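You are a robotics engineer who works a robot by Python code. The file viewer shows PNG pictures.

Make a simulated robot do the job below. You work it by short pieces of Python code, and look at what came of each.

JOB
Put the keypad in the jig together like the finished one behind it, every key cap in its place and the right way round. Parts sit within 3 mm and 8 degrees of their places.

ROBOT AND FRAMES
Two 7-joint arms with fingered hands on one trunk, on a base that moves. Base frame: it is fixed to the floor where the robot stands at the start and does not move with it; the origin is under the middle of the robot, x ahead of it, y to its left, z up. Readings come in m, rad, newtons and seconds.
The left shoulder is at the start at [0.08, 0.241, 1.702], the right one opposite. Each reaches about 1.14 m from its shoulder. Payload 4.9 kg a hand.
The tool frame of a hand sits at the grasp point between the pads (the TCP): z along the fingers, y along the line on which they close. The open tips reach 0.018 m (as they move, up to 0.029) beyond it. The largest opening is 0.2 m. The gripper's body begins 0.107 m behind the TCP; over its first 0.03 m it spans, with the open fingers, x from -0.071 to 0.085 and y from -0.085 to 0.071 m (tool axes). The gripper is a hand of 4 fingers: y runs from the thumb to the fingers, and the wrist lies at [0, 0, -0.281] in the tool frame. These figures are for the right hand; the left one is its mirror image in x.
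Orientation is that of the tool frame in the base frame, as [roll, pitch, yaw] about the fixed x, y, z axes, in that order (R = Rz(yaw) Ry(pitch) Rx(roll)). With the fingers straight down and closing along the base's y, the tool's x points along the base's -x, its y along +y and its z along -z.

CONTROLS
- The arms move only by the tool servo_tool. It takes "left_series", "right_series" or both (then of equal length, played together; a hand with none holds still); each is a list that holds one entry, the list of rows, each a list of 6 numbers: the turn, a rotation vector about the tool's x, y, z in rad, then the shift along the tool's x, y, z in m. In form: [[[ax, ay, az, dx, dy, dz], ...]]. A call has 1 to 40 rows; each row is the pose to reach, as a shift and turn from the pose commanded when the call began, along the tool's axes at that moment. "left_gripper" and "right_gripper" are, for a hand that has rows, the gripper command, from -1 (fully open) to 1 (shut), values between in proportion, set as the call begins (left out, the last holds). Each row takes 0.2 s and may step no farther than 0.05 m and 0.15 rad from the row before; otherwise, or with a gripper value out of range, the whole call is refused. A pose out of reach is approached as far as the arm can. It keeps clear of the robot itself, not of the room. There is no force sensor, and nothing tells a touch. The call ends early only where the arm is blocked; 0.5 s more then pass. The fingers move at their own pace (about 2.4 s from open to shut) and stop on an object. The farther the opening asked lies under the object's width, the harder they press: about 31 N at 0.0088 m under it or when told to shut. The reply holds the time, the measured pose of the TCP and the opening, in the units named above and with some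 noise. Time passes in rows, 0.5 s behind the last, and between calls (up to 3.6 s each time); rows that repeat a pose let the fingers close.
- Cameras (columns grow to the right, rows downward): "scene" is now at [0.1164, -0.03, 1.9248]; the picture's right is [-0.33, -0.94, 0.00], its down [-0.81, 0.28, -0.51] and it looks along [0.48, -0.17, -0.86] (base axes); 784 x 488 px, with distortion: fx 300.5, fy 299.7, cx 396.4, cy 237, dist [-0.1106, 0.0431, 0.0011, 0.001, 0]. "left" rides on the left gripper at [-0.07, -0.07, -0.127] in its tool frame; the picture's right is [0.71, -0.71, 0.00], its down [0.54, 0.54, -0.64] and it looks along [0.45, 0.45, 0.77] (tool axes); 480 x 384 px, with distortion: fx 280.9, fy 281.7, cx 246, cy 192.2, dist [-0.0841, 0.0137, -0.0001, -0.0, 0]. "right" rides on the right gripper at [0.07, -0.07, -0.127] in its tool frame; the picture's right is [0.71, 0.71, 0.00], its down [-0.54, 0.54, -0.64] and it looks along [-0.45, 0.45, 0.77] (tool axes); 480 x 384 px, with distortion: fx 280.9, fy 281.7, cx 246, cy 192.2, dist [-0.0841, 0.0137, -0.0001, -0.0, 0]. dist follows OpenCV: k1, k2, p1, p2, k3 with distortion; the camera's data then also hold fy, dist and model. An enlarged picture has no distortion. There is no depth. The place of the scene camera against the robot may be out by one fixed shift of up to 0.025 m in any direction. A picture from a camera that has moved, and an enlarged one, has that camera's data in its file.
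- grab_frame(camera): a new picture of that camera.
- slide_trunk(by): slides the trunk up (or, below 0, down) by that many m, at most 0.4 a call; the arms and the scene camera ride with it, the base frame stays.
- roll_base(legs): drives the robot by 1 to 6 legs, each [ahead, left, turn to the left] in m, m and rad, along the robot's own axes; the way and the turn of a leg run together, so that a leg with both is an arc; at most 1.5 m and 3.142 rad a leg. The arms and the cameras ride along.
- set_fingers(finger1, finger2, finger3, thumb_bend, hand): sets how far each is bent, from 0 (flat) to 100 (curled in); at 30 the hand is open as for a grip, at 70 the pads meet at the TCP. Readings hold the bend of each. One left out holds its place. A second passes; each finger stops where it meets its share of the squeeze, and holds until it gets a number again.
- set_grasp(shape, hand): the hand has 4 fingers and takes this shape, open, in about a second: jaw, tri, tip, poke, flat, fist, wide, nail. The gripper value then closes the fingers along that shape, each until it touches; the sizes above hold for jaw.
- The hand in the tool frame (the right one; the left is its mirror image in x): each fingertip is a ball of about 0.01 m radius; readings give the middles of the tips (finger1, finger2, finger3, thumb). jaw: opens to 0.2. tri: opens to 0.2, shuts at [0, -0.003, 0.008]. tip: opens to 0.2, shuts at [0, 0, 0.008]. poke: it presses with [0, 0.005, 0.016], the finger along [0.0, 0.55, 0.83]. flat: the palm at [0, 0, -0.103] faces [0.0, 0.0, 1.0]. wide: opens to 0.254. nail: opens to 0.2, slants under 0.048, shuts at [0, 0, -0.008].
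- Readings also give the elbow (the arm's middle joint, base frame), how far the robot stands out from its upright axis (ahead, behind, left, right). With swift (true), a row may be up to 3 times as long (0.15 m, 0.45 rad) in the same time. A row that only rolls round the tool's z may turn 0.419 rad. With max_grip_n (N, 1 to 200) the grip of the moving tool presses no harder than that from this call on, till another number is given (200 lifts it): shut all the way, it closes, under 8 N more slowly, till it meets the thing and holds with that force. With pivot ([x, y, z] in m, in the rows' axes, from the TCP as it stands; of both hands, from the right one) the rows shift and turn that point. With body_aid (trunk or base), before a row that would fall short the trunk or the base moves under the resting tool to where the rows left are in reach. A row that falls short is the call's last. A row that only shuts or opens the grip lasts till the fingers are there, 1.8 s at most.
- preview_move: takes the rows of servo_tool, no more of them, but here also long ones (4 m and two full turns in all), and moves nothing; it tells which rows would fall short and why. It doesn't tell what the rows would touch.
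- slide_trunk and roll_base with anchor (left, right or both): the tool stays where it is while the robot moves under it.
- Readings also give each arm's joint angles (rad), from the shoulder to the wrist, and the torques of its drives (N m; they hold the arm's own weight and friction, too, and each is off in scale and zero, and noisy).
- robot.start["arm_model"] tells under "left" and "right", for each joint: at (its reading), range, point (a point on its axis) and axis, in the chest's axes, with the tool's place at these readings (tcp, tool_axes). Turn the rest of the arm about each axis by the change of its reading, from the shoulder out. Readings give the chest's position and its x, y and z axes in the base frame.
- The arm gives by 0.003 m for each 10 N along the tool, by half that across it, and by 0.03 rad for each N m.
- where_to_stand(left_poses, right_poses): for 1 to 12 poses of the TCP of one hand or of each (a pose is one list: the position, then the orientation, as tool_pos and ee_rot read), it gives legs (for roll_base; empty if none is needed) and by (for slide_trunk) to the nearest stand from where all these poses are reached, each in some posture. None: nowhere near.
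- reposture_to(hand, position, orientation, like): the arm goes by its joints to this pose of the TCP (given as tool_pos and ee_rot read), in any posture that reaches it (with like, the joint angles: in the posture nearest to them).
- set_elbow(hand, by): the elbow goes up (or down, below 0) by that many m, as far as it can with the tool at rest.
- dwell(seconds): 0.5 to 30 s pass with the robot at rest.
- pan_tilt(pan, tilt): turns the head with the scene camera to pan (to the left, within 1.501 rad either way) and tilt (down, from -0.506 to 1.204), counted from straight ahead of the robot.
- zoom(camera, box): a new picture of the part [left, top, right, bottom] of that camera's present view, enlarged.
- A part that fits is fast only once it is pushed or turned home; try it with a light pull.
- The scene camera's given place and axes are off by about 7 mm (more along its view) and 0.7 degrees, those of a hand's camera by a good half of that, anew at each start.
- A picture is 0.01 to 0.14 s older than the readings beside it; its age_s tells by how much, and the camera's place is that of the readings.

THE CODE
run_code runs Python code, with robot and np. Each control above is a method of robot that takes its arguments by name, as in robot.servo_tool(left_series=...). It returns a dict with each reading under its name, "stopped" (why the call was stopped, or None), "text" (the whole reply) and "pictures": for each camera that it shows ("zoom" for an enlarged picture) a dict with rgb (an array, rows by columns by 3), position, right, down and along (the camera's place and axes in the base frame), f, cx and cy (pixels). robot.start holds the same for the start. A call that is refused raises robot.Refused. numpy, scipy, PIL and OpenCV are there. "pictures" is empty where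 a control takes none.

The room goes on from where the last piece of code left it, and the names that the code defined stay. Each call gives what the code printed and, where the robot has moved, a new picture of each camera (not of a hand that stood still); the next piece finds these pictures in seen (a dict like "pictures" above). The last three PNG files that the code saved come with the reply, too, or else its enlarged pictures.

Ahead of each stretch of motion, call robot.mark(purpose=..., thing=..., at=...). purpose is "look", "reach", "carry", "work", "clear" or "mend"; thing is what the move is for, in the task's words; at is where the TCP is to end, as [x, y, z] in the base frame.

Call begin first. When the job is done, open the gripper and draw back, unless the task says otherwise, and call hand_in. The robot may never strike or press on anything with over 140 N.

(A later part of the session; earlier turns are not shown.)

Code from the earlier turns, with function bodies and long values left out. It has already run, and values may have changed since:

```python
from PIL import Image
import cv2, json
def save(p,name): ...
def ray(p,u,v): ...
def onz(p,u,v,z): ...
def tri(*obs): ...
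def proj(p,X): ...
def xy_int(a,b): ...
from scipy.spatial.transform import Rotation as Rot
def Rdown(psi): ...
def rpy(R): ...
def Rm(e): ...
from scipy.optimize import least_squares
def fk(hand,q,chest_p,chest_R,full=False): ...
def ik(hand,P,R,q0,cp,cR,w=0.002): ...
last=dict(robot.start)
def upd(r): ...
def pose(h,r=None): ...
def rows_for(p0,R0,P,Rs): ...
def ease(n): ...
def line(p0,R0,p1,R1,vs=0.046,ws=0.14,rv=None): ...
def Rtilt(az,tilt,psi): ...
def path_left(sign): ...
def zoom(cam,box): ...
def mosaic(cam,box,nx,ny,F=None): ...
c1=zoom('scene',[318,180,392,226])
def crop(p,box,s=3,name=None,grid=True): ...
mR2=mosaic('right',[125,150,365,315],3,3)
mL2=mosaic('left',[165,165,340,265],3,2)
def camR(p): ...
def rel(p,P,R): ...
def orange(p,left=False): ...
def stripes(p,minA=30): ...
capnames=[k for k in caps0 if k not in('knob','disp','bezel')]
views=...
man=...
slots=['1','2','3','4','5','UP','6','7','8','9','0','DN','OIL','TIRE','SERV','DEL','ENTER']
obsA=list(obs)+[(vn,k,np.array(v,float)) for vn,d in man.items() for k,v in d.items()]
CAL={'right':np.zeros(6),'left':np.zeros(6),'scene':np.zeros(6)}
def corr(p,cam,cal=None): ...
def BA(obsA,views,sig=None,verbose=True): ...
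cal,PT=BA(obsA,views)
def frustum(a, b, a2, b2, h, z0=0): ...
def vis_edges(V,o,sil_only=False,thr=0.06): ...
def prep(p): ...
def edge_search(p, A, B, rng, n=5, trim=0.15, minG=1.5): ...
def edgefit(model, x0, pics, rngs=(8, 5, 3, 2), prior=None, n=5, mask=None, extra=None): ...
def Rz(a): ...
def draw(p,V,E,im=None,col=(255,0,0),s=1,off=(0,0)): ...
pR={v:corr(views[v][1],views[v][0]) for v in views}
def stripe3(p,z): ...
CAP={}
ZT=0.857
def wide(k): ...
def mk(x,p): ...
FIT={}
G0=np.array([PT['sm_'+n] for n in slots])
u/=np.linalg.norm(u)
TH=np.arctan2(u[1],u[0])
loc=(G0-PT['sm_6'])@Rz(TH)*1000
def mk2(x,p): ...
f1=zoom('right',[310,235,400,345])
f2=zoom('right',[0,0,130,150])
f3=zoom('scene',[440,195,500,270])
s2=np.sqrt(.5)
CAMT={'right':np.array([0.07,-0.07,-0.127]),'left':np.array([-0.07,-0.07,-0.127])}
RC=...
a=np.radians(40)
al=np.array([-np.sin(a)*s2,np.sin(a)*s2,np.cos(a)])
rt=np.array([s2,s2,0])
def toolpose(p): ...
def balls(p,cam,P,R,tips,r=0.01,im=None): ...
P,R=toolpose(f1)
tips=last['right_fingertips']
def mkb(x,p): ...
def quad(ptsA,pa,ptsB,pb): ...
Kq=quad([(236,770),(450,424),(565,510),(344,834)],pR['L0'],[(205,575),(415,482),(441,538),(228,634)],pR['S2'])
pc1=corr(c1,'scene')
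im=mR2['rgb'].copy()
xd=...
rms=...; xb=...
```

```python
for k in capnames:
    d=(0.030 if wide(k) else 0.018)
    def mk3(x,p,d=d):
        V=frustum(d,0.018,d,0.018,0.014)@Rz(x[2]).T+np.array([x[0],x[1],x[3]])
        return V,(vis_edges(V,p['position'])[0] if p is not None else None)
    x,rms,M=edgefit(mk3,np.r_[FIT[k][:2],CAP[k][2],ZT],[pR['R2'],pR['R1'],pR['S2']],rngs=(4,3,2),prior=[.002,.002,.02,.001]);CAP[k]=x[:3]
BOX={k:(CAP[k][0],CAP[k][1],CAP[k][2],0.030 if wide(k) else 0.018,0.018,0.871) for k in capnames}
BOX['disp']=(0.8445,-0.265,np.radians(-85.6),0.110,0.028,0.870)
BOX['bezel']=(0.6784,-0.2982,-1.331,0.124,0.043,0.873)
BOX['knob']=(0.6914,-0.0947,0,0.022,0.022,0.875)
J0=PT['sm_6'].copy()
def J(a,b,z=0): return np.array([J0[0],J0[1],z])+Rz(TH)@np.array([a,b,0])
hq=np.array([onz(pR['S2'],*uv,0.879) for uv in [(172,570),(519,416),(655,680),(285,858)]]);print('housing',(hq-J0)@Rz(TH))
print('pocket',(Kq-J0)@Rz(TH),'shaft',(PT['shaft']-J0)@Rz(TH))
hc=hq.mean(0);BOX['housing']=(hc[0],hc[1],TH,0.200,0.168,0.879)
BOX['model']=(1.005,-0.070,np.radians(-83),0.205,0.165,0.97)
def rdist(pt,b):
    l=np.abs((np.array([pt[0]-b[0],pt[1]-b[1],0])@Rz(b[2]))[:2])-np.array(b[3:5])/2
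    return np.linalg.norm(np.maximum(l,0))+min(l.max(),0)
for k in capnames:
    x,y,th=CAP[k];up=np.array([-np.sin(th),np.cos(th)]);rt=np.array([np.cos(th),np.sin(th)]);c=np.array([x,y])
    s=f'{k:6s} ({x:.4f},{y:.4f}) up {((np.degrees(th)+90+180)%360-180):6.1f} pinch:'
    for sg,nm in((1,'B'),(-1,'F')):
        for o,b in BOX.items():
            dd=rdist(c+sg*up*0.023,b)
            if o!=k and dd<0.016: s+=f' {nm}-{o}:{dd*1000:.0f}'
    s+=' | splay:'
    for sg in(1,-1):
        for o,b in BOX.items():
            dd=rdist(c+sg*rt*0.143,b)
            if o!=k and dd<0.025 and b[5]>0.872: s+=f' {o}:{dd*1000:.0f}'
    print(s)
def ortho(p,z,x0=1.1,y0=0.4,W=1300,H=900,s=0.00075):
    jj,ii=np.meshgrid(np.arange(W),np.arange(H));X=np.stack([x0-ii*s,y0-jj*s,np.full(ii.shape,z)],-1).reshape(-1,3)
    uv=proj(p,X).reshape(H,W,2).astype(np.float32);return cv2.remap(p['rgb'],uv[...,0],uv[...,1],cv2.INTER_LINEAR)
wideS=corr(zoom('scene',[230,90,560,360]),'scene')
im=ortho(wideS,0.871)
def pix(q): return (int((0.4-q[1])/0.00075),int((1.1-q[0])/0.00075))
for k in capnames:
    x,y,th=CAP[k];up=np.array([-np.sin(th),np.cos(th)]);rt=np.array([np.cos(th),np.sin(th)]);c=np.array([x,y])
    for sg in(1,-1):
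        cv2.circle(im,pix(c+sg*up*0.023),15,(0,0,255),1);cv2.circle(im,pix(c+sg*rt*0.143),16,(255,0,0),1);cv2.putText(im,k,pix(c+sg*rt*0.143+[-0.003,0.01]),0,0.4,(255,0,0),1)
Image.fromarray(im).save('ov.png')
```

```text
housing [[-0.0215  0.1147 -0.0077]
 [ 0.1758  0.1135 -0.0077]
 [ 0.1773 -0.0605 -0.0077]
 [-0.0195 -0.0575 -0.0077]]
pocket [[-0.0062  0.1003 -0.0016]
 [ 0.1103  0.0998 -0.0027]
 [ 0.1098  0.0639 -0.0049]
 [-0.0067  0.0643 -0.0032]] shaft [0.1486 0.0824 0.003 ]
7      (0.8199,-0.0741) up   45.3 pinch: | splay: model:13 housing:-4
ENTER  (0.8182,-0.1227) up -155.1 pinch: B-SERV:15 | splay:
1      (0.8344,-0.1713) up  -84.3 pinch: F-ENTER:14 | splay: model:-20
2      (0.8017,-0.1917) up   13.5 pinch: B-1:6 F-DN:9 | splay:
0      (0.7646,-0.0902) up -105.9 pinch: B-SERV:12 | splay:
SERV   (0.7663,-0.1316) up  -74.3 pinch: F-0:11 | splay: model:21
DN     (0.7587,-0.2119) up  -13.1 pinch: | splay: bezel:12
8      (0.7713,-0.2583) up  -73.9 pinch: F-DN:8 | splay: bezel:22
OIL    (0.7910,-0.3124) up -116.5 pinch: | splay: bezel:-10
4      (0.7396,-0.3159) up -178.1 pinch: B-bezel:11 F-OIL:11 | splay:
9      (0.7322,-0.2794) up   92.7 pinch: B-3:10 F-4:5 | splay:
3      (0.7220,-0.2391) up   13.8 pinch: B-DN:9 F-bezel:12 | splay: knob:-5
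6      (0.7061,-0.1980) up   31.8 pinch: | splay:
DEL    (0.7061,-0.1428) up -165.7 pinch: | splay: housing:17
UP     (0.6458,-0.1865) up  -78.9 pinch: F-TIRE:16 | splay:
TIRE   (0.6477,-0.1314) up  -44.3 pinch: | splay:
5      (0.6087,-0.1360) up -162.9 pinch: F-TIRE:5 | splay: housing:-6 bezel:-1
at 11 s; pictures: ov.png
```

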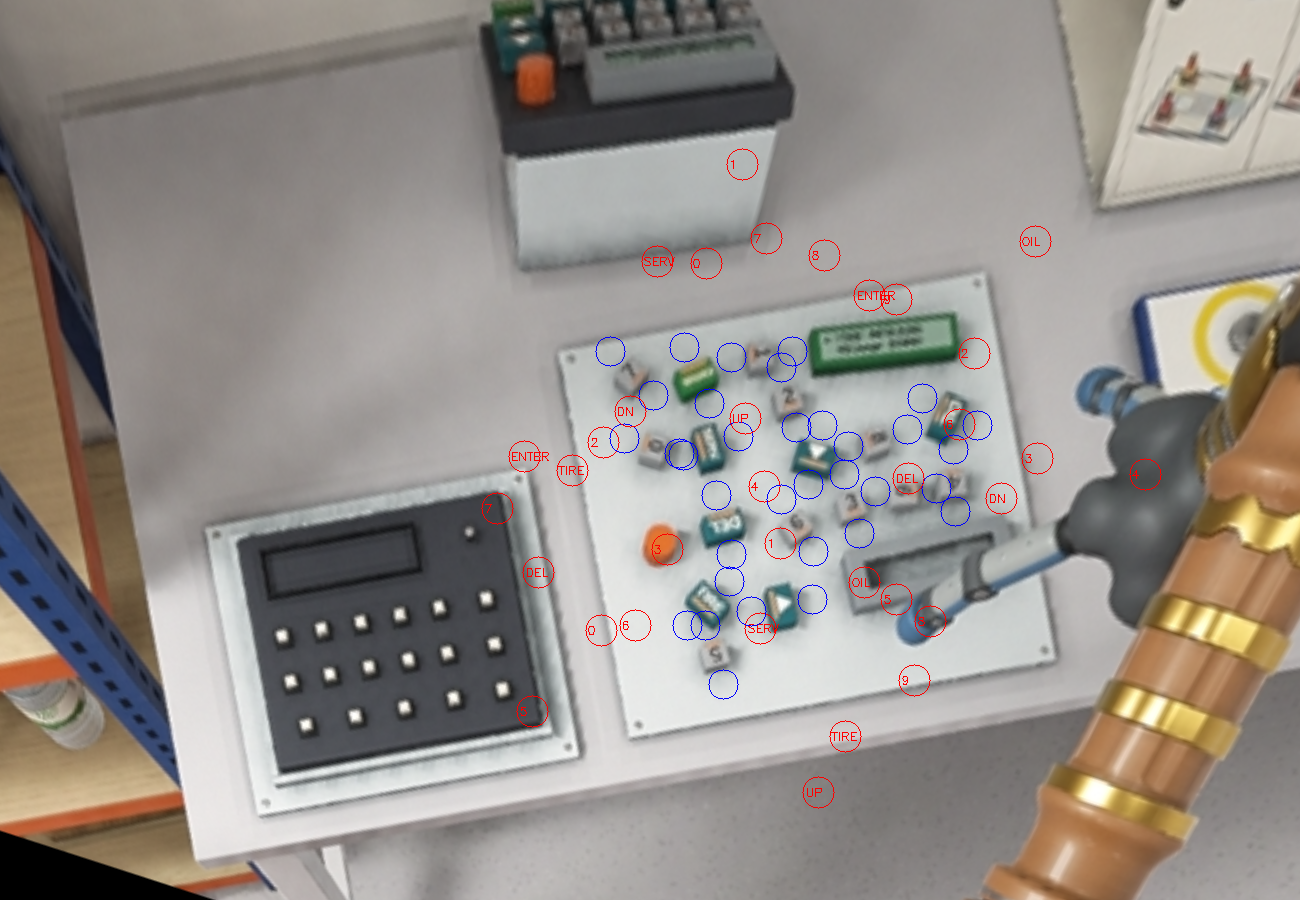

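```python
LOG=[]
def campose():
    return toolpose(robot.grab_frame(camera='right')['pictures']['right'])
NOW={}
NOW['P'],NOW['R']=toolpose(f1);NOW['psi']=np.pi/2
def psi_of(R,near): 
    a=np.arctan2(R[1,1],R[0,1]);return a+2*np.pi*np.round((near-a)/(2*np.pi))
def gval(w): return float(np.clip(1-10*w,-1,1))
def servo(P,Rs,w=None,grip=None,ref=None,**kw):
    p0,R0=ref or (NOW['P'],NOW['R'])
    a=dict(right_series=[rows_for(p0,R0,P,Rs)],**kw)
    if w is not None: a['right_gripper']=gval(w)
    if grip is not None: a['max_grip_n']=grip
    r=upd(robot.servo_tool(**a))
    ps=NOW['psi']
    for R in Rs: ps=psi_of(R,ps)
    pic=r['pictures'].get('right') or robot.grab_frame(camera='right')['pictures']['right']
    NOW['P'],NOW['R']=toolpose(pic);NOW['psi']=psi_of(NOW['R'],ps);NOW['cmd']=(P[-1].copy(),Rs[-1].copy());NOW['pic']=pic
    e=(NOW['P']-P[-1])*1000;er=np.degrees(Rot.from_matrix(NOW['R']@Rs[-1].T).as_rotvec())
    LOG.append((r['time'],P[-1],Rs[-1],NOW['P'],NOW['R'],r['right_tool_pos'],r['right_ee_rot'],r['right_joint torques'],r['right_fingertips'],r['right_joint angles']))
    t=np.array(r['right_fingertips'])
    print(f"t={r['time']} stop={r['stopped']} P={NOW['P']} err_mm={e.round(2)} err_deg={er.round(2)} w={r['right_gripper_width']} tips={(t[1]*1000).round(1)},{(t[3]*1000).round(1)} q7={r['right_joint angles'][6]}")
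    return r
def curve(pts,psis,R0,R1,vs=0.046,ws=0.14,minrows=1,fn=None):
    # smooth curve through control points (Bezier), yaw eased along, residual tilt blended
    pts=np.array(pts,float);n=len(pts)-1
    from math import comb
    t=np.linspace(0,1,400);B=sum(comb(n,i)*((1-t)**(n-i)*t**i)[:,None]*pts[i] for i in range(n+1))
    s=(fn or (lambda t:t))(t)
    ps=psis[0]+(psis[1]-psis[0])*s
    T0=Rot.from_matrix(Rdown(psis[0]).T@R0).as_rotvec();T1=Rot.from_matrix(Rdown(psis[1]).T@R1).as_rotvec()
    m=np.r_[0,np.cumsum(np.maximum(np.linalg.norm(np.diff(B,axis=0),axis=1)/vs,np.hypot(np.abs(np.diff(ps)),np.abs(np.diff(s))*np.linalg.norm(T1-T0))/ws))]
    N=max(minrows,int(np.ceil(m[-1]+2.0)) if m[-1]>2 else int(np.ceil(m[-1]*1.5)))
    v=np.minimum(1,np.minimum(np.arange(1,N+1),np.arange(N,0,-1))/3.0) if m[-1]>2 else np.ones(N)
    a=np.cumsum(v)/v.sum()*m[-1];ti=np.interp(a,m,t)
    P=[np.array([np.interp(x,t,B[:,j]) for j in range(3)]) for x in ti];si=np.interp(ti,t,s)
    Rs=[Rdown(psis[0]+(psis[1]-psis[0])*x)@Rot.from_rotvec(T0+(T1-T0)*x).as_matrix() for x in si]
    return P,Rs
def mark(pu,th,at): robot.mark(purpose=pu,thing=th,at=[float(x) for x in at])
k='DN';psi=CAP[k][2]+np.pi/2
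tgt=np.array([CAP[k][0],CAP[k][1],0.925])
P,Rs=curve([NOW['P'],np.r_[tgt[:2],0.985],tgt],(NOW['psi'],psi),NOW['R'],Rdown(psi))
print(len(P),robot.preview_move(right_series=[rows_for(NOW['P'],NOW['R'],P,Rs)])['text'])
mark('reach','down arrow key cap',tgt)
r=upd(robot.set_grasp(shape='tip',hand='right'))
r=servo(P,Rs,w=0.030)
print(r['pictures'].keys(),r['right_fingertips'],r['right_bend'],r['right_tool_pos'],r['right_joint angles'])
```

```text
15 every row is in reach
right fingertips at the last pose, as now bent (base frame): [[0.79, -0.073, 0.938], [0.864, -0.236, 0.919], [0.726, -0.352, 0.938], [0.651, -0.187, 0.919]]
t=15.6 stop=None P=[ 0.7595 -0.211   0.9267] err_mm=[0.84 0.84 1.71] err_deg=[-0.11 -0.17 -0.05] w=0.0327 tips=[-0.1 20.4  7.1],[  0.4 -26.1   7. ] q7=0.166
dict_keys([]) [[0.1415, -0.0001, -0.0092], [-0.0001, 0.0204, 0.0071], [-0.1418, -0.0002, -0.0089], [0.0004, -0.0261, 0.007]] [0.0, 66.0, 0.0, 63.0] [0.7582, -0.212, 0.9265] [-0.119, 0.286, 0.182, 1.496, -0.052, -1.775, 0.166]
at 16 s; pictures: scene, right
```

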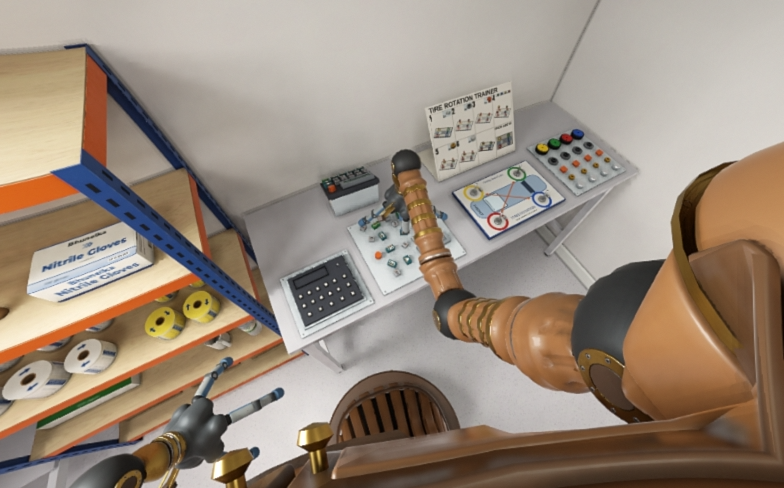

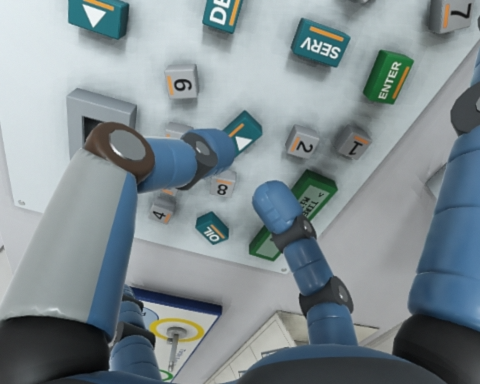

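```python
mR3=mosaic('right',[60,1,470,280],3,2);views['R3']=('right',mR3)
P,R=toolpose(mR3);print(P,NOW['P'])
Image.fromarray(balls(mR3,'right',P,R,last['right_fingertips'])).save('ov.png')
g1=zoom('left',[150,230,240,310]);
Image.fromarray(cv2.resize(balls(g1,'left',P,R,last['right_fingertips'])[::-1,::-1],None,fx=2,fy=2)).save('ov2.png')
g2=zoom('scene',[350,170,440,250]);Image.fromarray(balls(g2,'scene',P,R,last['right_fingertips'])).save('ov3.png')
```

```text
[ 0.7595 -0.211   0.9267] [ 0.7595 -0.211   0.9267]
at 16 s; pictures: ov.png, ov2.png, ov3.png
```

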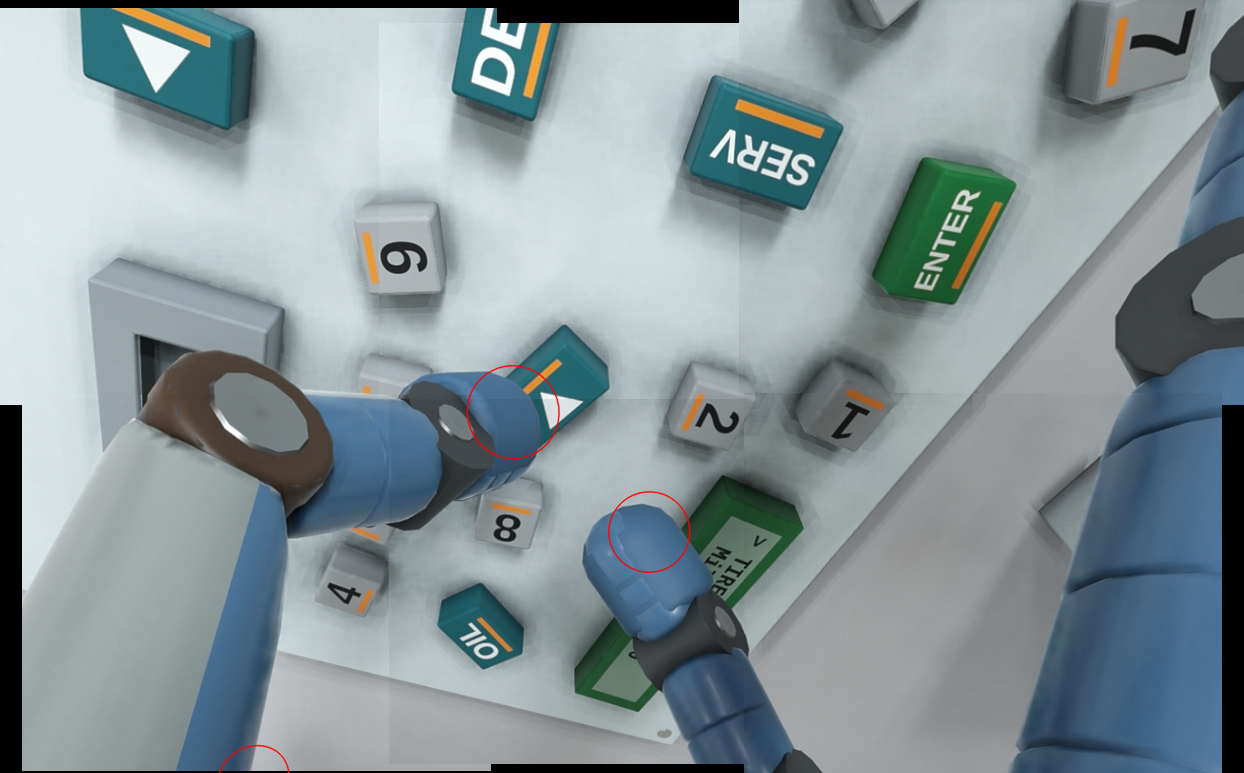

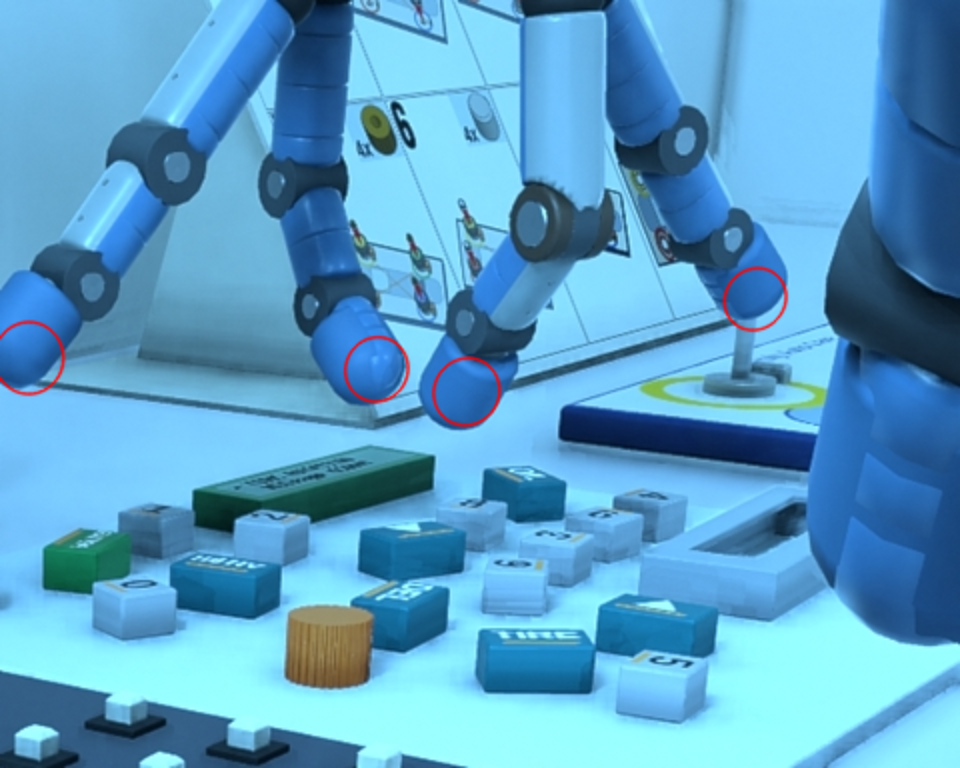

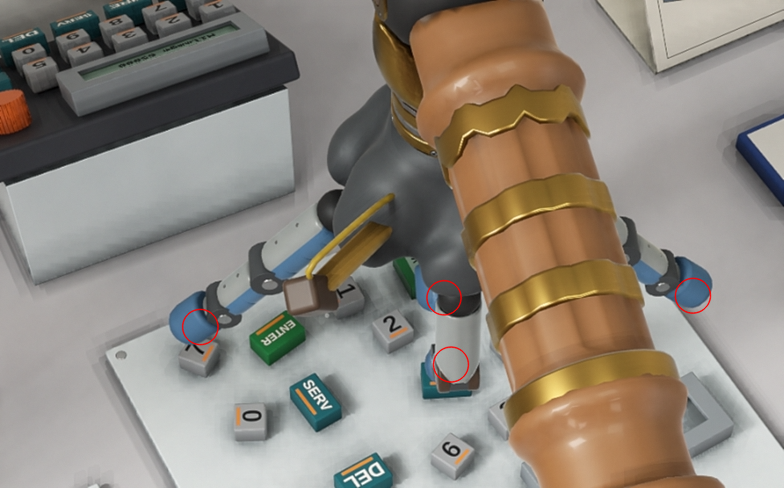

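```python
def add_stripes(vn,names,tol=0.010,full=0.85):
    p=corr(views[vn][1],views[vn][0]);got=[]
    for s in stripes(views[vn][1]):
        X=onz(p,*s['c'],PT['st_DN'][2]);k=min(names,key=lambda k:np.linalg.norm(PT['st_'+k]-X));d=np.linalg.norm(PT['st_'+k]-X)
        a=onz(p,*(s['c']+s['ax']*s['L']/2),X[2]);b=onz(p,*(s['c']-s['ax']*s['L']/2),X[2]);L=np.linalg.norm(a-b)
        ok=d<tol and L>full*(0.0203 if wide(k) else 0.0122)
        got.append((k,round(d*1000,1),round(L*1000,1),ok))
        if ok: obsA.append((vn,'st_'+k,proj(p,(a+b)/2)[0]*0.33+s['c']*0.67))
    print(got)
add_stripes('R3',capnames,full=0.95)
obsA.append(('R3','T_br',np.array([664.,733.5])))
cal,PT=BA(obsA,views);CAL.update(cal)
for k in ['st_DN','st_5','st_OIL','st_7','sm_6','sm_DN','T_bl','T_br','T_fl']: print(k,PT[k])
Image.fromarray(balls(mR3,'right',P,R,last['right_fingertips'])).save('ov.png')
Image.fromarray(cv2.resize(balls(g1,'left',P,R,last['right_fingertips'])[::-1,::-1],None,fx=2,fy=2)).save('ov2.png')
```

```text
[('UP', np.float64(11.2), np.float64(17.3), np.False_), ('7', np.float64(5.1), np.float64(12.7), np.True_), ('DEL', np.float64(12.1), np.float64(14.0), np.False_), ('SERV', np.float64(8.1), np.float64(21.4), np.True_), ('ENTER', np.float64(6.2), np.float64(21.4), np.True_), ('6', np.float64(12.0), np.float64(12.7), np.False_), ('DN', np.float64(7.5), np.float64(13.8), np.False_), ('1', np.float64(7.8), np.float64(12.9), np.True_), ('2', np.float64(9.4), np.float64(12.6), np.True_), ('8', np.float64(11.8), np.float64(12.7), np.False_), ('9', np.float64(12.5), np.float64(8.8), np.False_), ('4', np.float64(13.5), np.float64(12.5), np.False_), ('OIL', np.float64(12.5), np.float64(21.1), np.False_)]
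L0 21 mean [0.11 0.08] rms 0.83
L1 6 mean [-1.49  2.68] rms 2.26
L2 23 mean [ 0.19 -0.23] rms 0.61
R0 18 mean [0.57 0.14] rms 0.62
R1 18 mean [-0.52 -1.15] rms 1.08
R2 18 mean [-0.11  0.66] rms 0.76
R3 6 mean [ 0.79 -1.04] rms 2.09
S0 17 mean [ 0.08 -0.38] rms 0.72
S1 26 mean [-0.29  0.31] rms 0.81
S2 43 mean [ 0.07 -0.06] rms 0.8
cal [[ 0.0121  0.0097 -0.0074 -0.0051  0.0077 -0.0116]
 [ 0.0004  0.0074 -0.0124  0.0012  0.0032 -0.0075]
 [ 0.0085  0.0004 -0.0185  0.0077 -0.0025 -0.0031]] 
sd [[0.0006 0.0006 0.0008 0.0003 0.0018 0.0025]
 [0.002  0.0014 0.0011 0.0007 0.0025 0.0024]
 [0.001  0.0009 0.0008 0.001  0.0016 0.0037]]
st_DN [ 0.7481 -0.2116  0.8815]
st_5 [ 0.6116 -0.1351  0.882 ]
st_OIL [ 0.7887 -0.3079  0.8815]
st_7 [ 0.8132 -0.0785  0.8804]
sm_6 [0.5808 0.1793 0.8958]
sm_DN [0.6071 0.0292 0.8961]
T_bl [ 0.8354 -0.0301  0.8675]
T_br [ 0.8884 -0.3379  0.8734]
T_fl [ 0.5567 -0.0797  0.8677]
at 16 s; pictures: ov.png, ov2.png
```

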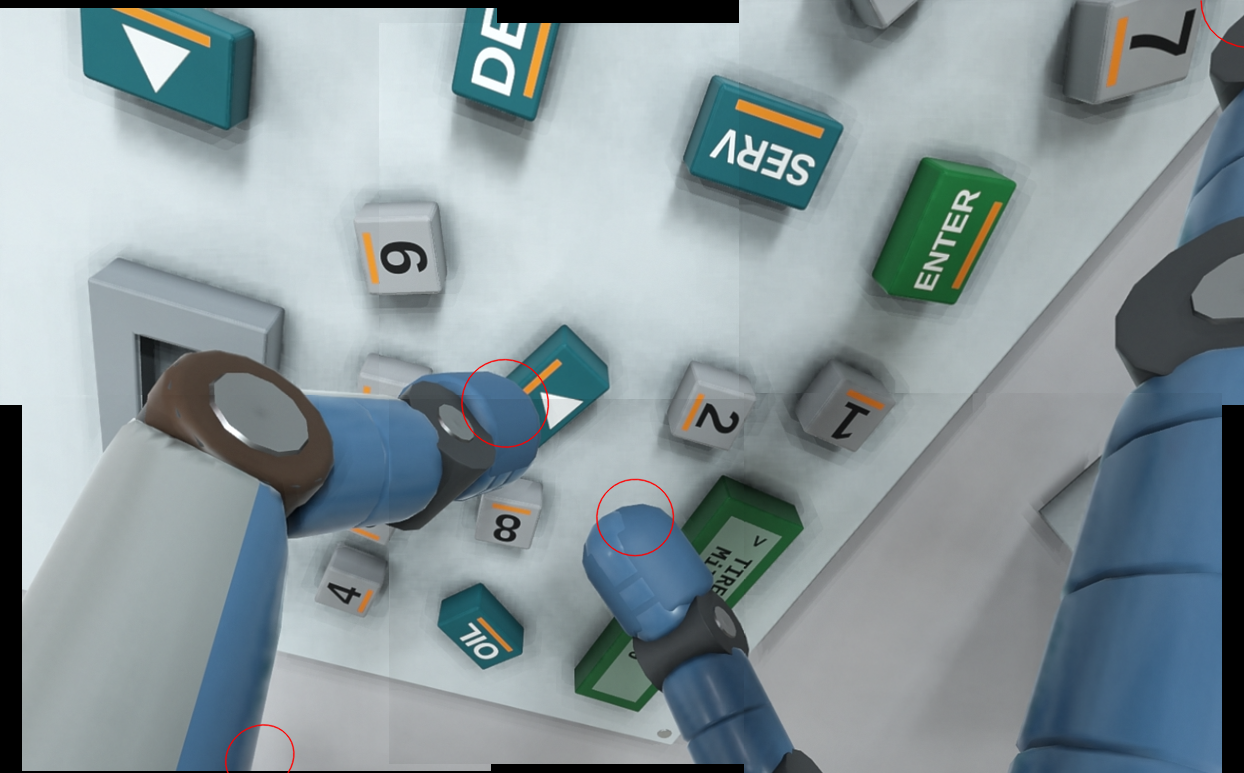

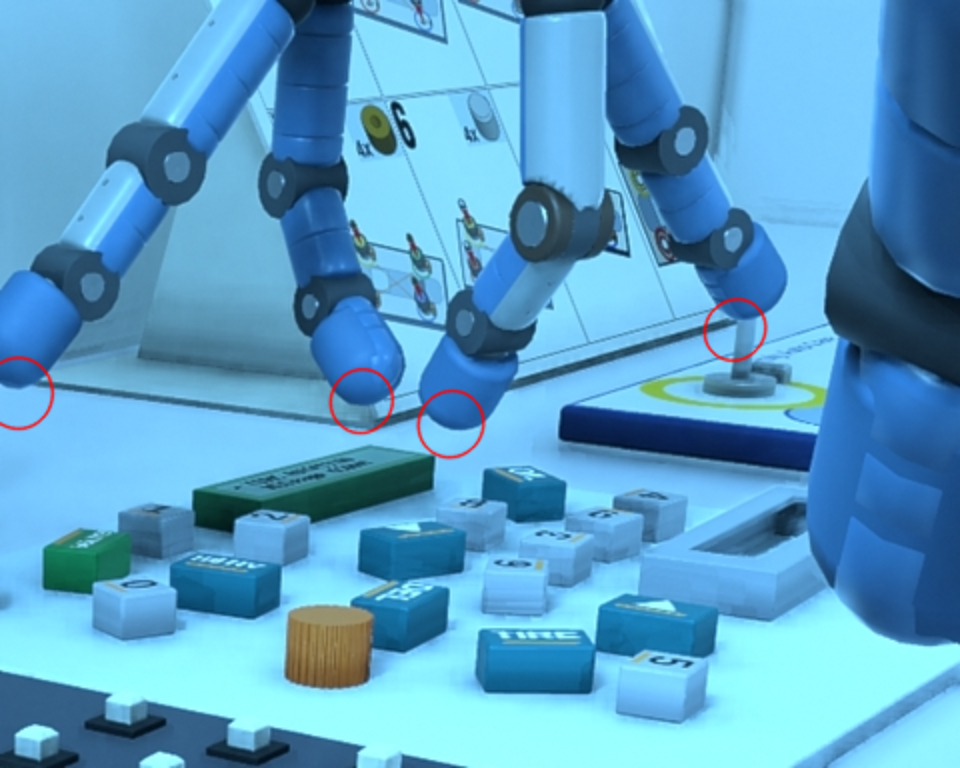

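```python
def stripe_obs(vn,names,P3,tol=0.006):
    p=corr(views[vn][1],views[vn][0]);out=[]
    for c,th,L,W in stripe3(p,P3['st_DN'][2]):
        k=min(names,key=lambda k:np.linalg.norm(P3['st_'+k]-c));d=np.linalg.norm(P3['st_'+k]-c)
        if d<tol and L>0.92*(0.021 if wide(k) else 0.0126) and W>0.0015: out.append((vn,'st_'+k,proj(p,c)[0],0.5))
    return out
ob_st=[]
for vn in ('R0','R1','R2','R3','S0','S1','S2'):
    o=stripe_obs(vn,capnames,PT);ob_st+=o;print(vn,len(o))
ob_man=[(vn,k,np.array(v,float),1.0) for vn,d in man.items() for k,v in d.items()]+[('R3','T_br',np.array([664.,733.5]),1.0)]
ZG={'right':0.003}
def BA2(ob,views,verbose=True,sp=0.00015,sr=0.0002,foc=False):
    names=sorted({o[1] for o in ob if sum(1 for x in ob if x[1]==o[1])>1});ob=[o for o in ob if o[1] in names]
    X0=np.array([tri(*[(corr(views[o[0]][1],views[o[0]][0]),*o[2]) for o in ob if o[1]==n])[0] for n in names])
    idx={n:i for i,n in enumerate(names)};vn=sorted({o[0] for o in ob});nv=len(vn)
    G={v:([idx[o[1]] for o in ob if o[0]==v],np.array([o[2] for o in ob if o[0]==v]),np.array([o[3] for o in ob if o[0]==v])) for v in vn}
    groups=[[idx[n] for n in names if n.startswith(g)] for g in('st_','sm_','T_','J_','sc_')]
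    meta={v:{k:x for k,x in views[v][1].items() if k not in('rgb','fl')} for v in vn};RR={v:camR(meta[v]) for v in vn}
    def f(x,det=False):
        cal={'right':x[:6],'left':x[6:12],'scene':x[12:18]};fs=dict(zip(('right','left','scene'),x[18:21]));dv=x[21:21+6*nv].reshape(nv,6);X=x[21+6*nv:].reshape(-1,3);res={}
        for i,v in enumerate(vn):
            c=cal[views[v][0]]+dv[i];R=RR[v]@Rot.from_rotvec(c[:3]).as_matrix();Y=(X[G[v][0]]-meta[v]['position']-RR[v]@c[3:])@R
            res[v]=Y[:,:2]/Y[:,2:]*meta[v]['f']*(1+fs[views[v][0]])+[meta[v]['cx'],meta[v]['cy']]-G[v][1]
        if det: return res
        pr=[x[:3]/0.007,x[3:6]/0.004,x[6:9]/0.007,x[9:12]/0.004,x[12:15]/0.012,x[15:18]/0.015,x[18:21]/(0.01 if foc else 1e-5),(dv/np.r_[[sr]*3,[sp]*3]).ravel(),[(-(RC['right']@x[3:6])[2]-ZG['right'])/0.00003]]
        for g in groups:
            if len(g)>1: pr.append((X[g,2]-X[g,2].mean())/0.00005)
        return np.r_[np.concatenate([(res[v]/G[v][2][:,None]).ravel() for v in vn]),np.concatenate(pr)]
    s=least_squares(f,np.r_[CAL['right'],CAL['left'],CAL['scene'],np.zeros(3+6*nv),X0.ravel()],x_scale='jac')
    s=least_squares(f,s.x,loss='soft_l1',x_scale='jac',max_nfev=30)
    x=s.x;res=f(x,True);sd=np.sqrt(np.diag(np.linalg.inv(s.jac.T@s.jac)));dv=x[21:21+6*nv].reshape(nv,6)
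    if verbose:
        for i,v in enumerate(vn): print(v,len(res[v]),'rms',np.sqrt((res[v]**2).mean()).round(2),'dv',(dv[i]*1000).round(2))
        print('cal',x[:18].reshape(3,6),'\nsd',sd[:18].reshape(3,6),'f',x[18:21],sd[18:21],'cost',s.cost)
    return {'right':x[:6],'left':x[6:12],'scene':x[12:18]},dict(zip(names,x[21+6*nv:].reshape(-1,3)))
for kw in (dict(),dict(foc=True),dict(sp=0.0007,sr=0.002)):
    cal,PT2=BA2(ob_st+ob_man,views,**kw)
    print([(k,PT2[k]) for k in ['st_DN','st_5','st_7','sm_6','sm_DN','T_bl']])
```

```text
R0 17
R1 17
R2 17
R3 8
S0 11
S1 16
S2 15
L0 21 rms 0.41 dv [-0.02  0.02 -0.01  0.02  0.02 -0.05]
L1 6 rms 0.65 dv [-0.22 -0.26 -0.02 -0.41  0.24  0.01]
L2 23 rms 0.59 dv [ 0.29  0.19  0.02  0.22 -1.01  0.04]
R0 20 rms 0.51 dv [-0.11  0.32 -0.07  0.47  0.1   0.02]
R1 19 rms 0.39 dv [ 0.24  0.    0.12 -0.06 -0.21 -0.34]
R2 19 rms 0.28 dv [-0.17 -0.11 -0.27 -0.09  1.55  0.04]
R3 9 rms 0.64 dv [ 0.08 -0.08  0.17 -0.01 -0.2   0.1 ]
S0 11 rms 0.11 dv [ 0.08  0.02 -0.01  0.01 -0.03 -0.  ]
S1 25 rms 0.24 dv [-0.05  0.04 -0.03  0.03  0.03 -0.03]
S2 41 rms 0.46 dv [-0.03 -0.07  0.04 -0.04  0.01  0.03]
cal [[ 0.0045  0.004  -0.0033 -0.0018  0.0005 -0.0035]
 [ 0.0039  0.0094 -0.0092 -0.0001  0.0026 -0.0072]
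 [ 0.0079 -0.0017 -0.0149  0.0106 -0.0004  0.002 ]] 
sd [[0.0006 0.0011 0.0007 0.0004 0.0002 0.0002]
 [0.0013 0.0014 0.001  0.0007 0.0009 0.0009]
 [0.0017 0.0016 0.0008 0.0018 0.0019 0.0008]] f [-0.  0. -0.] [0. 0. 0.] cost 82.68265851162428
[('st_DN', array([ 0.7472, -0.2118,  0.8768])), ('st_5', array([ 0.6122, -0.1352,  0.8768])), ('st_7', array([ 0.8123, -0.0805,  0.8768])), ('sm_6', array([0.5812, 0.179 , 0.892 ])), ('sm_DN', array([0.6072, 0.0286, 0.892 ])), ('T_bl', array([ 0.8362, -0.0308,  0.8629]))]
L0 21 rms 0.37 dv [-0.02  0.02 -0.01  0.01  0.03 -0.03]
L1 6 rms 0.69 dv [-0.19 -0.26 -0.01 -0.39  0.21 -0.  ]
L2 23 rms 0.59 dv [ 0.27  0.2   0.02  0.24 -1.    0.03]
R0 20 rms 0.41 dv [-0.02  0.33 -0.07  0.71  0.04  0.19]
R1 19 rms 0.35 dv [ 0.21 -0.02  0.13 -0.08 -0.22 -0.14]
R2 19 rms 0.26 dv [-0.24 -0.1  -0.28 -0.1   1.01 -0.07]
R3 9 rms 0.53 dv [ 0.04 -0.06  0.14  0.   -0.07  0.05]
S0 11 rms 0.11 dv [-0.01  0.02 -0.01  0.01  0.01 -0.  ]
S1 25 rms 0.23 dv [ 0.01 -0.01 -0.04  0.    0.   -0.02]
S2 41 rms 0.46 dv [-0.   -0.02  0.04 -0.01 -0.01  0.02]
cal [[ 0.0073  0.0035 -0.0024 -0.0021  0.0017 -0.0025]
 [ 0.0033  0.009  -0.0088  0.      0.0028 -0.0103]
 [ 0.0091  0.0003 -0.0145  0.0087  0.0005  0.0074]] 
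sd [[0.001  0.0011 0.0008 0.0004 0.0005 0.0004]
 [0.0014 0.0015 0.001  0.0008 0.001  0.0027]
 [0.0017 0.0016 0.0008 0.0019 0.0019 0.0059]] f [-0.0082  0.0052 -0.0076] [0.0025 0.0056 0.0057] cost 76.05675992099862
[('st_DN', array([ 0.7473, -0.2124,  0.8772])), ('st_5', array([ 0.6119, -0.1354,  0.8772])), ('st_7', array([ 0.8126, -0.0809,  0.8772])), ('sm_6', array([0.5812, 0.1791, 0.8926])), ('sm_DN', array([0.6071, 0.0285, 0.8926])), ('T_bl', array([ 0.8365, -0.0312,  0.8635]))]
L0 21 rms 0.37 dv [-0.16  0.45 -0.38 -0.05  0.15 -0.43]
L1 6 rms 0.34 dv [-0.68 -0.57 -0.27 -0.26  0.3   0.02]
L2 23 rms 0.57 dv [ 1.25  0.58  0.21  0.32 -0.43  0.25]
R0 20 rms 0.41 dv [-0.61  1.09 -0.77  0.36 -0.37  0.18]
R1 19 rms 0.17 dv [ 1.36  1.73  0.65 -0.66  0.02 -0.72]
R2 19 rms 0.13 dv [-1.29 -0.68 -1.8   0.35  0.84  0.2 ]
R3 9 rms 0.16 dv [ 0.95 -1.88  1.73 -0.22 -0.45  0.27]
S0 11 rms 0.12 dv [ 0.21  0.01 -0.25 -0.    0.03  0.01]
S1 25 rms 0.19 dv [ 0.03  0.07 -0.19  0.04  0.01 -0.23]
S2 41 rms 0.42 dv [-0.06 -0.13  0.19 -0.02 -0.04  0.23]
cal [[ 0.0048  0.0036 -0.0017 -0.0017  0.0006 -0.0034]
 [ 0.0036  0.0089 -0.0082 -0.0001  0.0022 -0.0075]
 [ 0.0071 -0.0019 -0.0139  0.011  -0.0009  0.0022]] 
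sd [[0.0014 0.0019 0.0018 0.0008 0.0005 0.0004]
 [0.0021 0.0023 0.0017 0.0012 0.0012 0.0013]
 [0.0025 0.0026 0.0019 0.0027 0.0027 0.0016]] f [-0.  0. -0.] [0. 0. 0.] cost 34.34399506121052
[('st_DN', array([ 0.7468, -0.2119,  0.8766])), ('st_5', array([ 0.612 , -0.1352,  0.8766])), ('st_7', array([ 0.8121, -0.0807,  0.8766])), ('sm_6', array([0.5814, 0.179 , 0.8919])), ('sm_DN', array([0.6072, 0.0284, 0.8918])), ('T_bl', array([ 0.836 , -0.031 ,  0.8628]))]
at 16 s; pictures: none, as the robot has not moved
```

```python
CAL.update(cal);PT=PT2
g3=zoom('left',[180,255,225,291]);g4=zoom('right',[185,115,325,235])
P,R=toolpose(mR3)
tips=last['right_fingertips']
Image.fromarray(cv2.resize(balls(g3,'left',P,R,tips)[::-1,::-1],None,fx=2,fy=2,interpolation=cv2.INTER_CUBIC)).save('ov2.png')
Image.fromarray(cv2.resize(balls(g4,'right',P,R,tips),None,fx=2,fy=2,interpolation=cv2.INTER_CUBIC)).save('ov.png')
Image.fromarray(cv2.resize(balls(g1,'left',P,R,tips)[::-1,::-1],None,fx=2,fy=2,interpolation=cv2.INTER_CUBIC)).save('ov3.png')
print(last['right_tool_pos'],last['right_ee_rot'],P,rpy(R))
```

```text
[0.7582, -0.212, 0.9265] [3.139, 0.002, 1.34] [ 0.7595 -0.211   0.9267] [3.1382 0.0011 1.3411]
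at 16 s; pictures: ov2.png, ov.png, ov3.png
```

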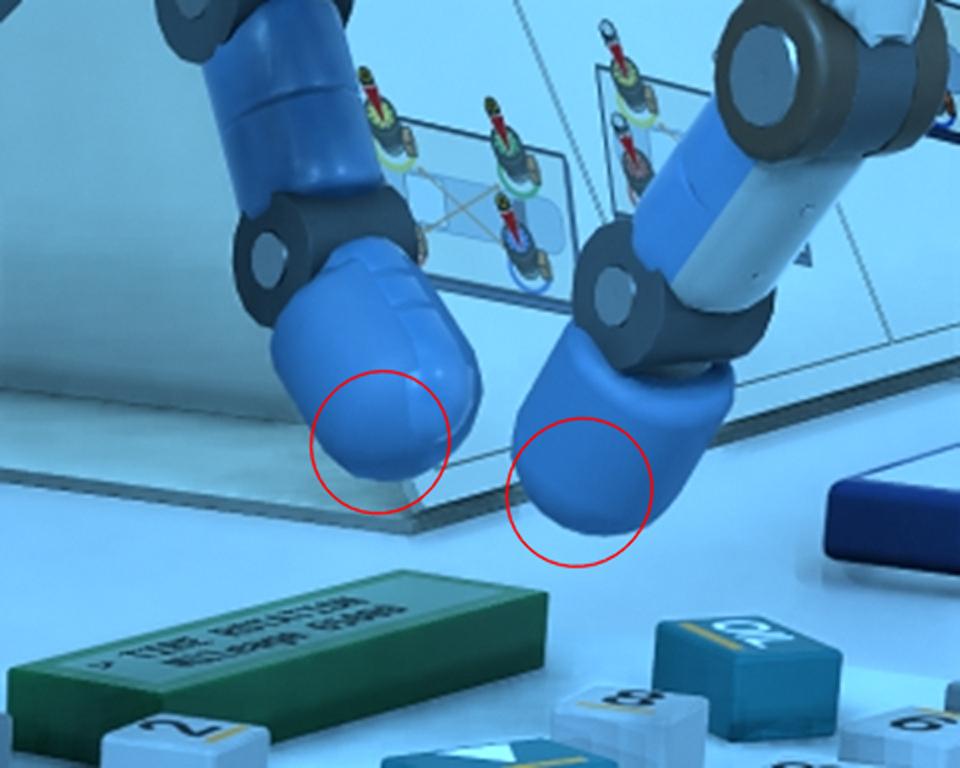

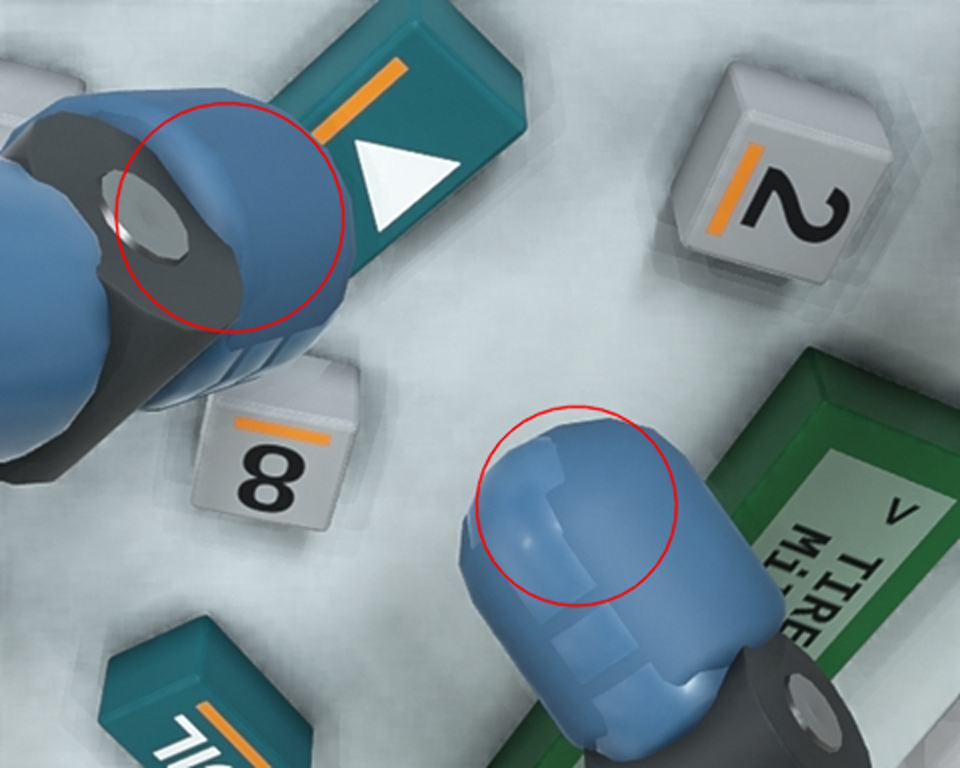

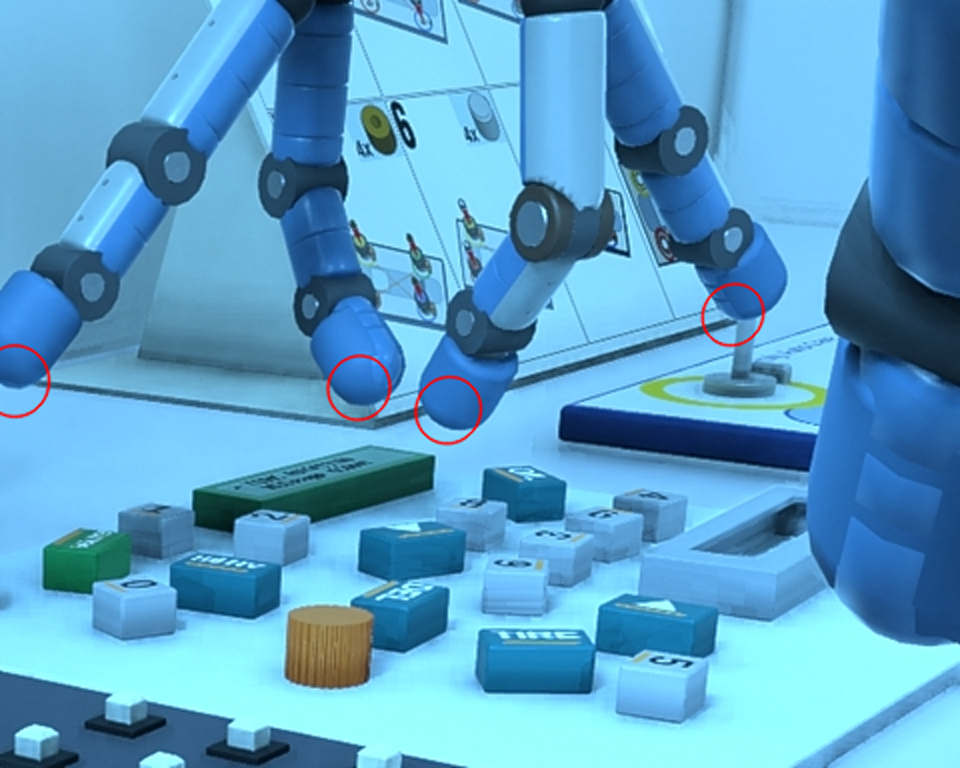

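```python
ZG['right']=-0.0015
def BA3(ob,views,verbose=True,sp=0.0005,sr=0.0015,foc=False,cal0=None):
    from scipy.sparse import lil_matrix
    cnt={}
    for o in ob: cnt[o[1]]=cnt.get(o[1],0)+1
    names=sorted(n for n in cnt if cnt[n]>1);ob=[o for o in ob if o[1] in names]
    X0=np.array([tri(*[(corr(views[o[0]][1],views[o[0]][0]),*o[2]) for o in ob if o[1]==n])[0] for n in names])
    idx={n:i for i,n in enumerate(names)};vn=sorted({o[0] for o in ob});nv=len(vn)
    G={v:([idx[o[1]] for o in ob if o[0]==v],np.array([o[2] for o in ob if o[0]==v]),np.array([o[3] for o in ob if o[0]==v])) for v in vn}
    groups=[[idx[n] for n in names if n.startswith(g)] for g in('st_','sm_','T_','J_','sc_')]
    meta={v:{k:x for k,x in views[v][1].items() if k not in('rgb','fl')} for v in vn};RR={v:camR(meta[v]) for v in vn}
    def f(x,det=False):
        cal={'right':x[:6],'left':x[6:12],'scene':x[12:18]};dv=x[18:18+6*nv].reshape(nv,6);X=x[18+6*nv:].reshape(-1,3);res={}
        for i,v in enumerate(vn):
            c=cal[views[v][0]]+dv[i];R=RR[v]@Rot.from_rotvec(c[:3]).as_matrix();Y=(X[G[v][0]]-meta[v]['position']-RR[v]@c[3:])@R
            res[v]=Y[:,:2]/Y[:,2:]*meta[v]['f']+[meta[v]['cx'],meta[v]['cy']]-G[v][1]
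        if det: return res
        pr=[x[:3]/0.007,x[3:6]/0.004,x[6:9]/0.007,x[9:12]/0.004,x[12:15]/0.012,x[15:18]/0.015,(dv/np.r_[[sr]*3,[sp]*3]).ravel(),[(-(RC['right']@x[3:6])[2]-ZG['right'])/0.00003]]
        for g in groups:
            if len(g)>1: pr.append((X[g,2]-X[g,2].mean())/0.00005)
        return np.r_[np.concatenate([(res[v]/G[v][2][:,None]).ravel() for v in vn]),np.concatenate(pr)]
    s=least_squares(f,np.r_[CAL['right'],CAL['left'],CAL['scene'],np.zeros(6*nv),X0.ravel()],x_scale='jac',max_nfev=15)
    s=least_squares(f,s.x,loss='soft_l1',x_scale='jac',max_nfev=10)
    x=s.x;res=f(x,True);sd=np.sqrt(np.diag(np.linalg.inv(s.jac.T@s.jac)));dv=x[18:18+6*nv].reshape(nv,6)
    cal={'right':x[:6],'left':x[6:12],'scene':x[12:18]}
    if verbose:
        for i,v in enumerate(vn): print(v,len(res[v]),'rms',np.sqrt((res[v]**2).mean()).round(2),'dv',(dv[i]*1000).round(2))
        print('cal',x[:18].reshape(3,6),'\nsd',sd[:18].reshape(3,6),'cost',s.cost)
    pv={v:corr(views[v][1],views[v][0],{views[v][0]:cal[views[v][0]]+dv[i]}) for i,v in enumerate(vn)}
    return cal,dict(zip(names,x[18+6*nv:].reshape(-1,3))),pv
cal,PT,pR=BA3(ob_st+ob_man,views);CAL.update(cal)
ZC=PT['st_DN'][2];print('cap top',ZC,'stem top',PT['sm_6'][2],'screw',PT['T_bl'][2])
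def capV(k,h=0.014): 
    d=0.030 if wide(k) else 0.018
    return frustum(d,0.018,d,0.018,h,z0=-h)   # origin = centre of the top face
im=mR3['rgb'].copy()
for k in capnames:
    th=CAP[k][2];up=np.array([-np.sin(th),np.cos(th),0]);c=PT['st_'+k]+0.0065*up
    def mk3(x,p,k=k):
        V=capV(k)@Rz(x[2]).T+np.array([x[0],x[1],x[3]])
        return V,(vis_edges(V,p['position'])[0] if p is not None else None)
    pics=[pR['R2'],pR['R1'],pR['S2']]+([pR['R3']] if k in('6','2','1','SERV','ENTER','OIL') else [])
    x,rms,M=edgefit(mk3,np.r_[c[:2],th,ZC],pics,rngs=(3,2,2),prior=[.001,.001,.02,.001]);CAP[k]=x[:3]
    print(k,x[:2],np.degrees(x[2]).round(1),((PT['st_'+k]-[x[0],x[1],x[3]])@Rz(x[2])*1000).round(2),round(rms,2));draw(pR['R3'],*mk3(x,pR['R3']),im)
Image.fromarray(im).save('ov.png')
```

```text
L0 21 rms 0.37 dv [-0.18  0.34 -0.24 -0.01  0.11 -0.25]
L1 6 rms 0.34 dv [-0.71 -0.72 -0.22 -0.22  0.21  0.03]
L2 23 rms 0.58 dv [ 1.28  0.6   0.22  0.23 -0.39  0.15]
R0 20 rms 0.42 dv [-0.51  1.02 -0.7   0.28 -0.23  0.21]
R1 19 rms 0.19 dv [ 1.24  1.21  0.55 -0.52 -0.03 -0.72]
R2 19 rms 0.13 dv [-1.33 -0.67 -1.72  0.21  0.91  0.09]
R3 9 rms 0.18 dv [ 0.79 -1.41  1.9  -0.1  -0.27  0.16]
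S0 11 rms 0.12 dv [ 0.18 -0.03 -0.18 -0.01  0.01  0.01]
S1 25 rms 0.19 dv [-0.03  0.11 -0.17  0.03  0.02 -0.15]
S2 41 rms 0.42 dv [-0.05 -0.1   0.21 -0.01 -0.02  0.14]
cal [[ 0.0048  0.0033 -0.0015 -0.0018 -0.002   0.0002]
 [ 0.0038  0.0087 -0.0081  0.0001 -0.001  -0.0045]
 [ 0.0072 -0.0019 -0.0136  0.0111  0.0009  0.0072]] 
sd [[0.0012 0.0017 0.0015 0.0006 0.0004 0.0003]
 [0.0019 0.002  0.0014 0.001  0.0011 0.0011]
 [0.0023 0.0023 0.0016 0.0025 0.0025 0.0013]] cost 36.437758464630555
cap top 0.8725620062623581 stem top 0.8877877248400985 screw 0.8587496022789117
7 [ 0.8169 -0.0766] -43.8 [-0.22 -6.5   0.83] 0.87
ENTER [ 0.8145 -0.1253] 113.3 [ 0.11 -6.45  0.67] 0.87
1 [ 0.8301 -0.1732] -174.1 [ 0.31 -6.56  0.32] 0.89
2 [ 0.7965 -0.1942] -75.4 [-0.23 -6.39  0.36] 0.87
0 [ 0.7616 -0.0924] 163.8 [-0.08 -6.33  0.58] 0.92
SERV [ 0.7625 -0.1336] -164.5 [ 0.04 -6.44  0.37] 0.89
DN [ 0.7534 -0.2137] -104.8 [ 0.17 -6.55 -0.26] 0.76
8 [ 0.7651 -0.2597] -164.3 [ 0.11 -6.68  0.52] 0.9
OIL [ 0.7837 -0.3138] 153.9 [ 0.04 -6.48  0.26] 0.97
4 [ 0.7326 -0.3168] 90.4 [ 0.16 -6.59  0.4 ] 0.91
9 [ 0.7263 -0.2804] 2.4 [-0.43 -6.69  0.93] 0.79
3 [ 0.7161 -0.241 ] -76.7 [ 0.09 -6.25  0.26] 0.87
6 [ 0.7014 -0.1998] -59.0 [ 0.12 -6.5   0.5 ] 0.89
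DEL [ 0.7024 -0.1444] 103.6 [-0.1  -6.78  0.27] 0.93
UP [ 0.6422 -0.1877] -169.1 [ 0.09 -6.55  0.01] 0.84
TIRE [ 0.6449 -0.1326] -134.4 [ 0.22 -6.55 -0.1 ] 0.85
5 [ 0.6061 -0.1369] 107.3 [-0.61 -6.42  0.93] 0.89
at 16 s; pictures: ov.png
```

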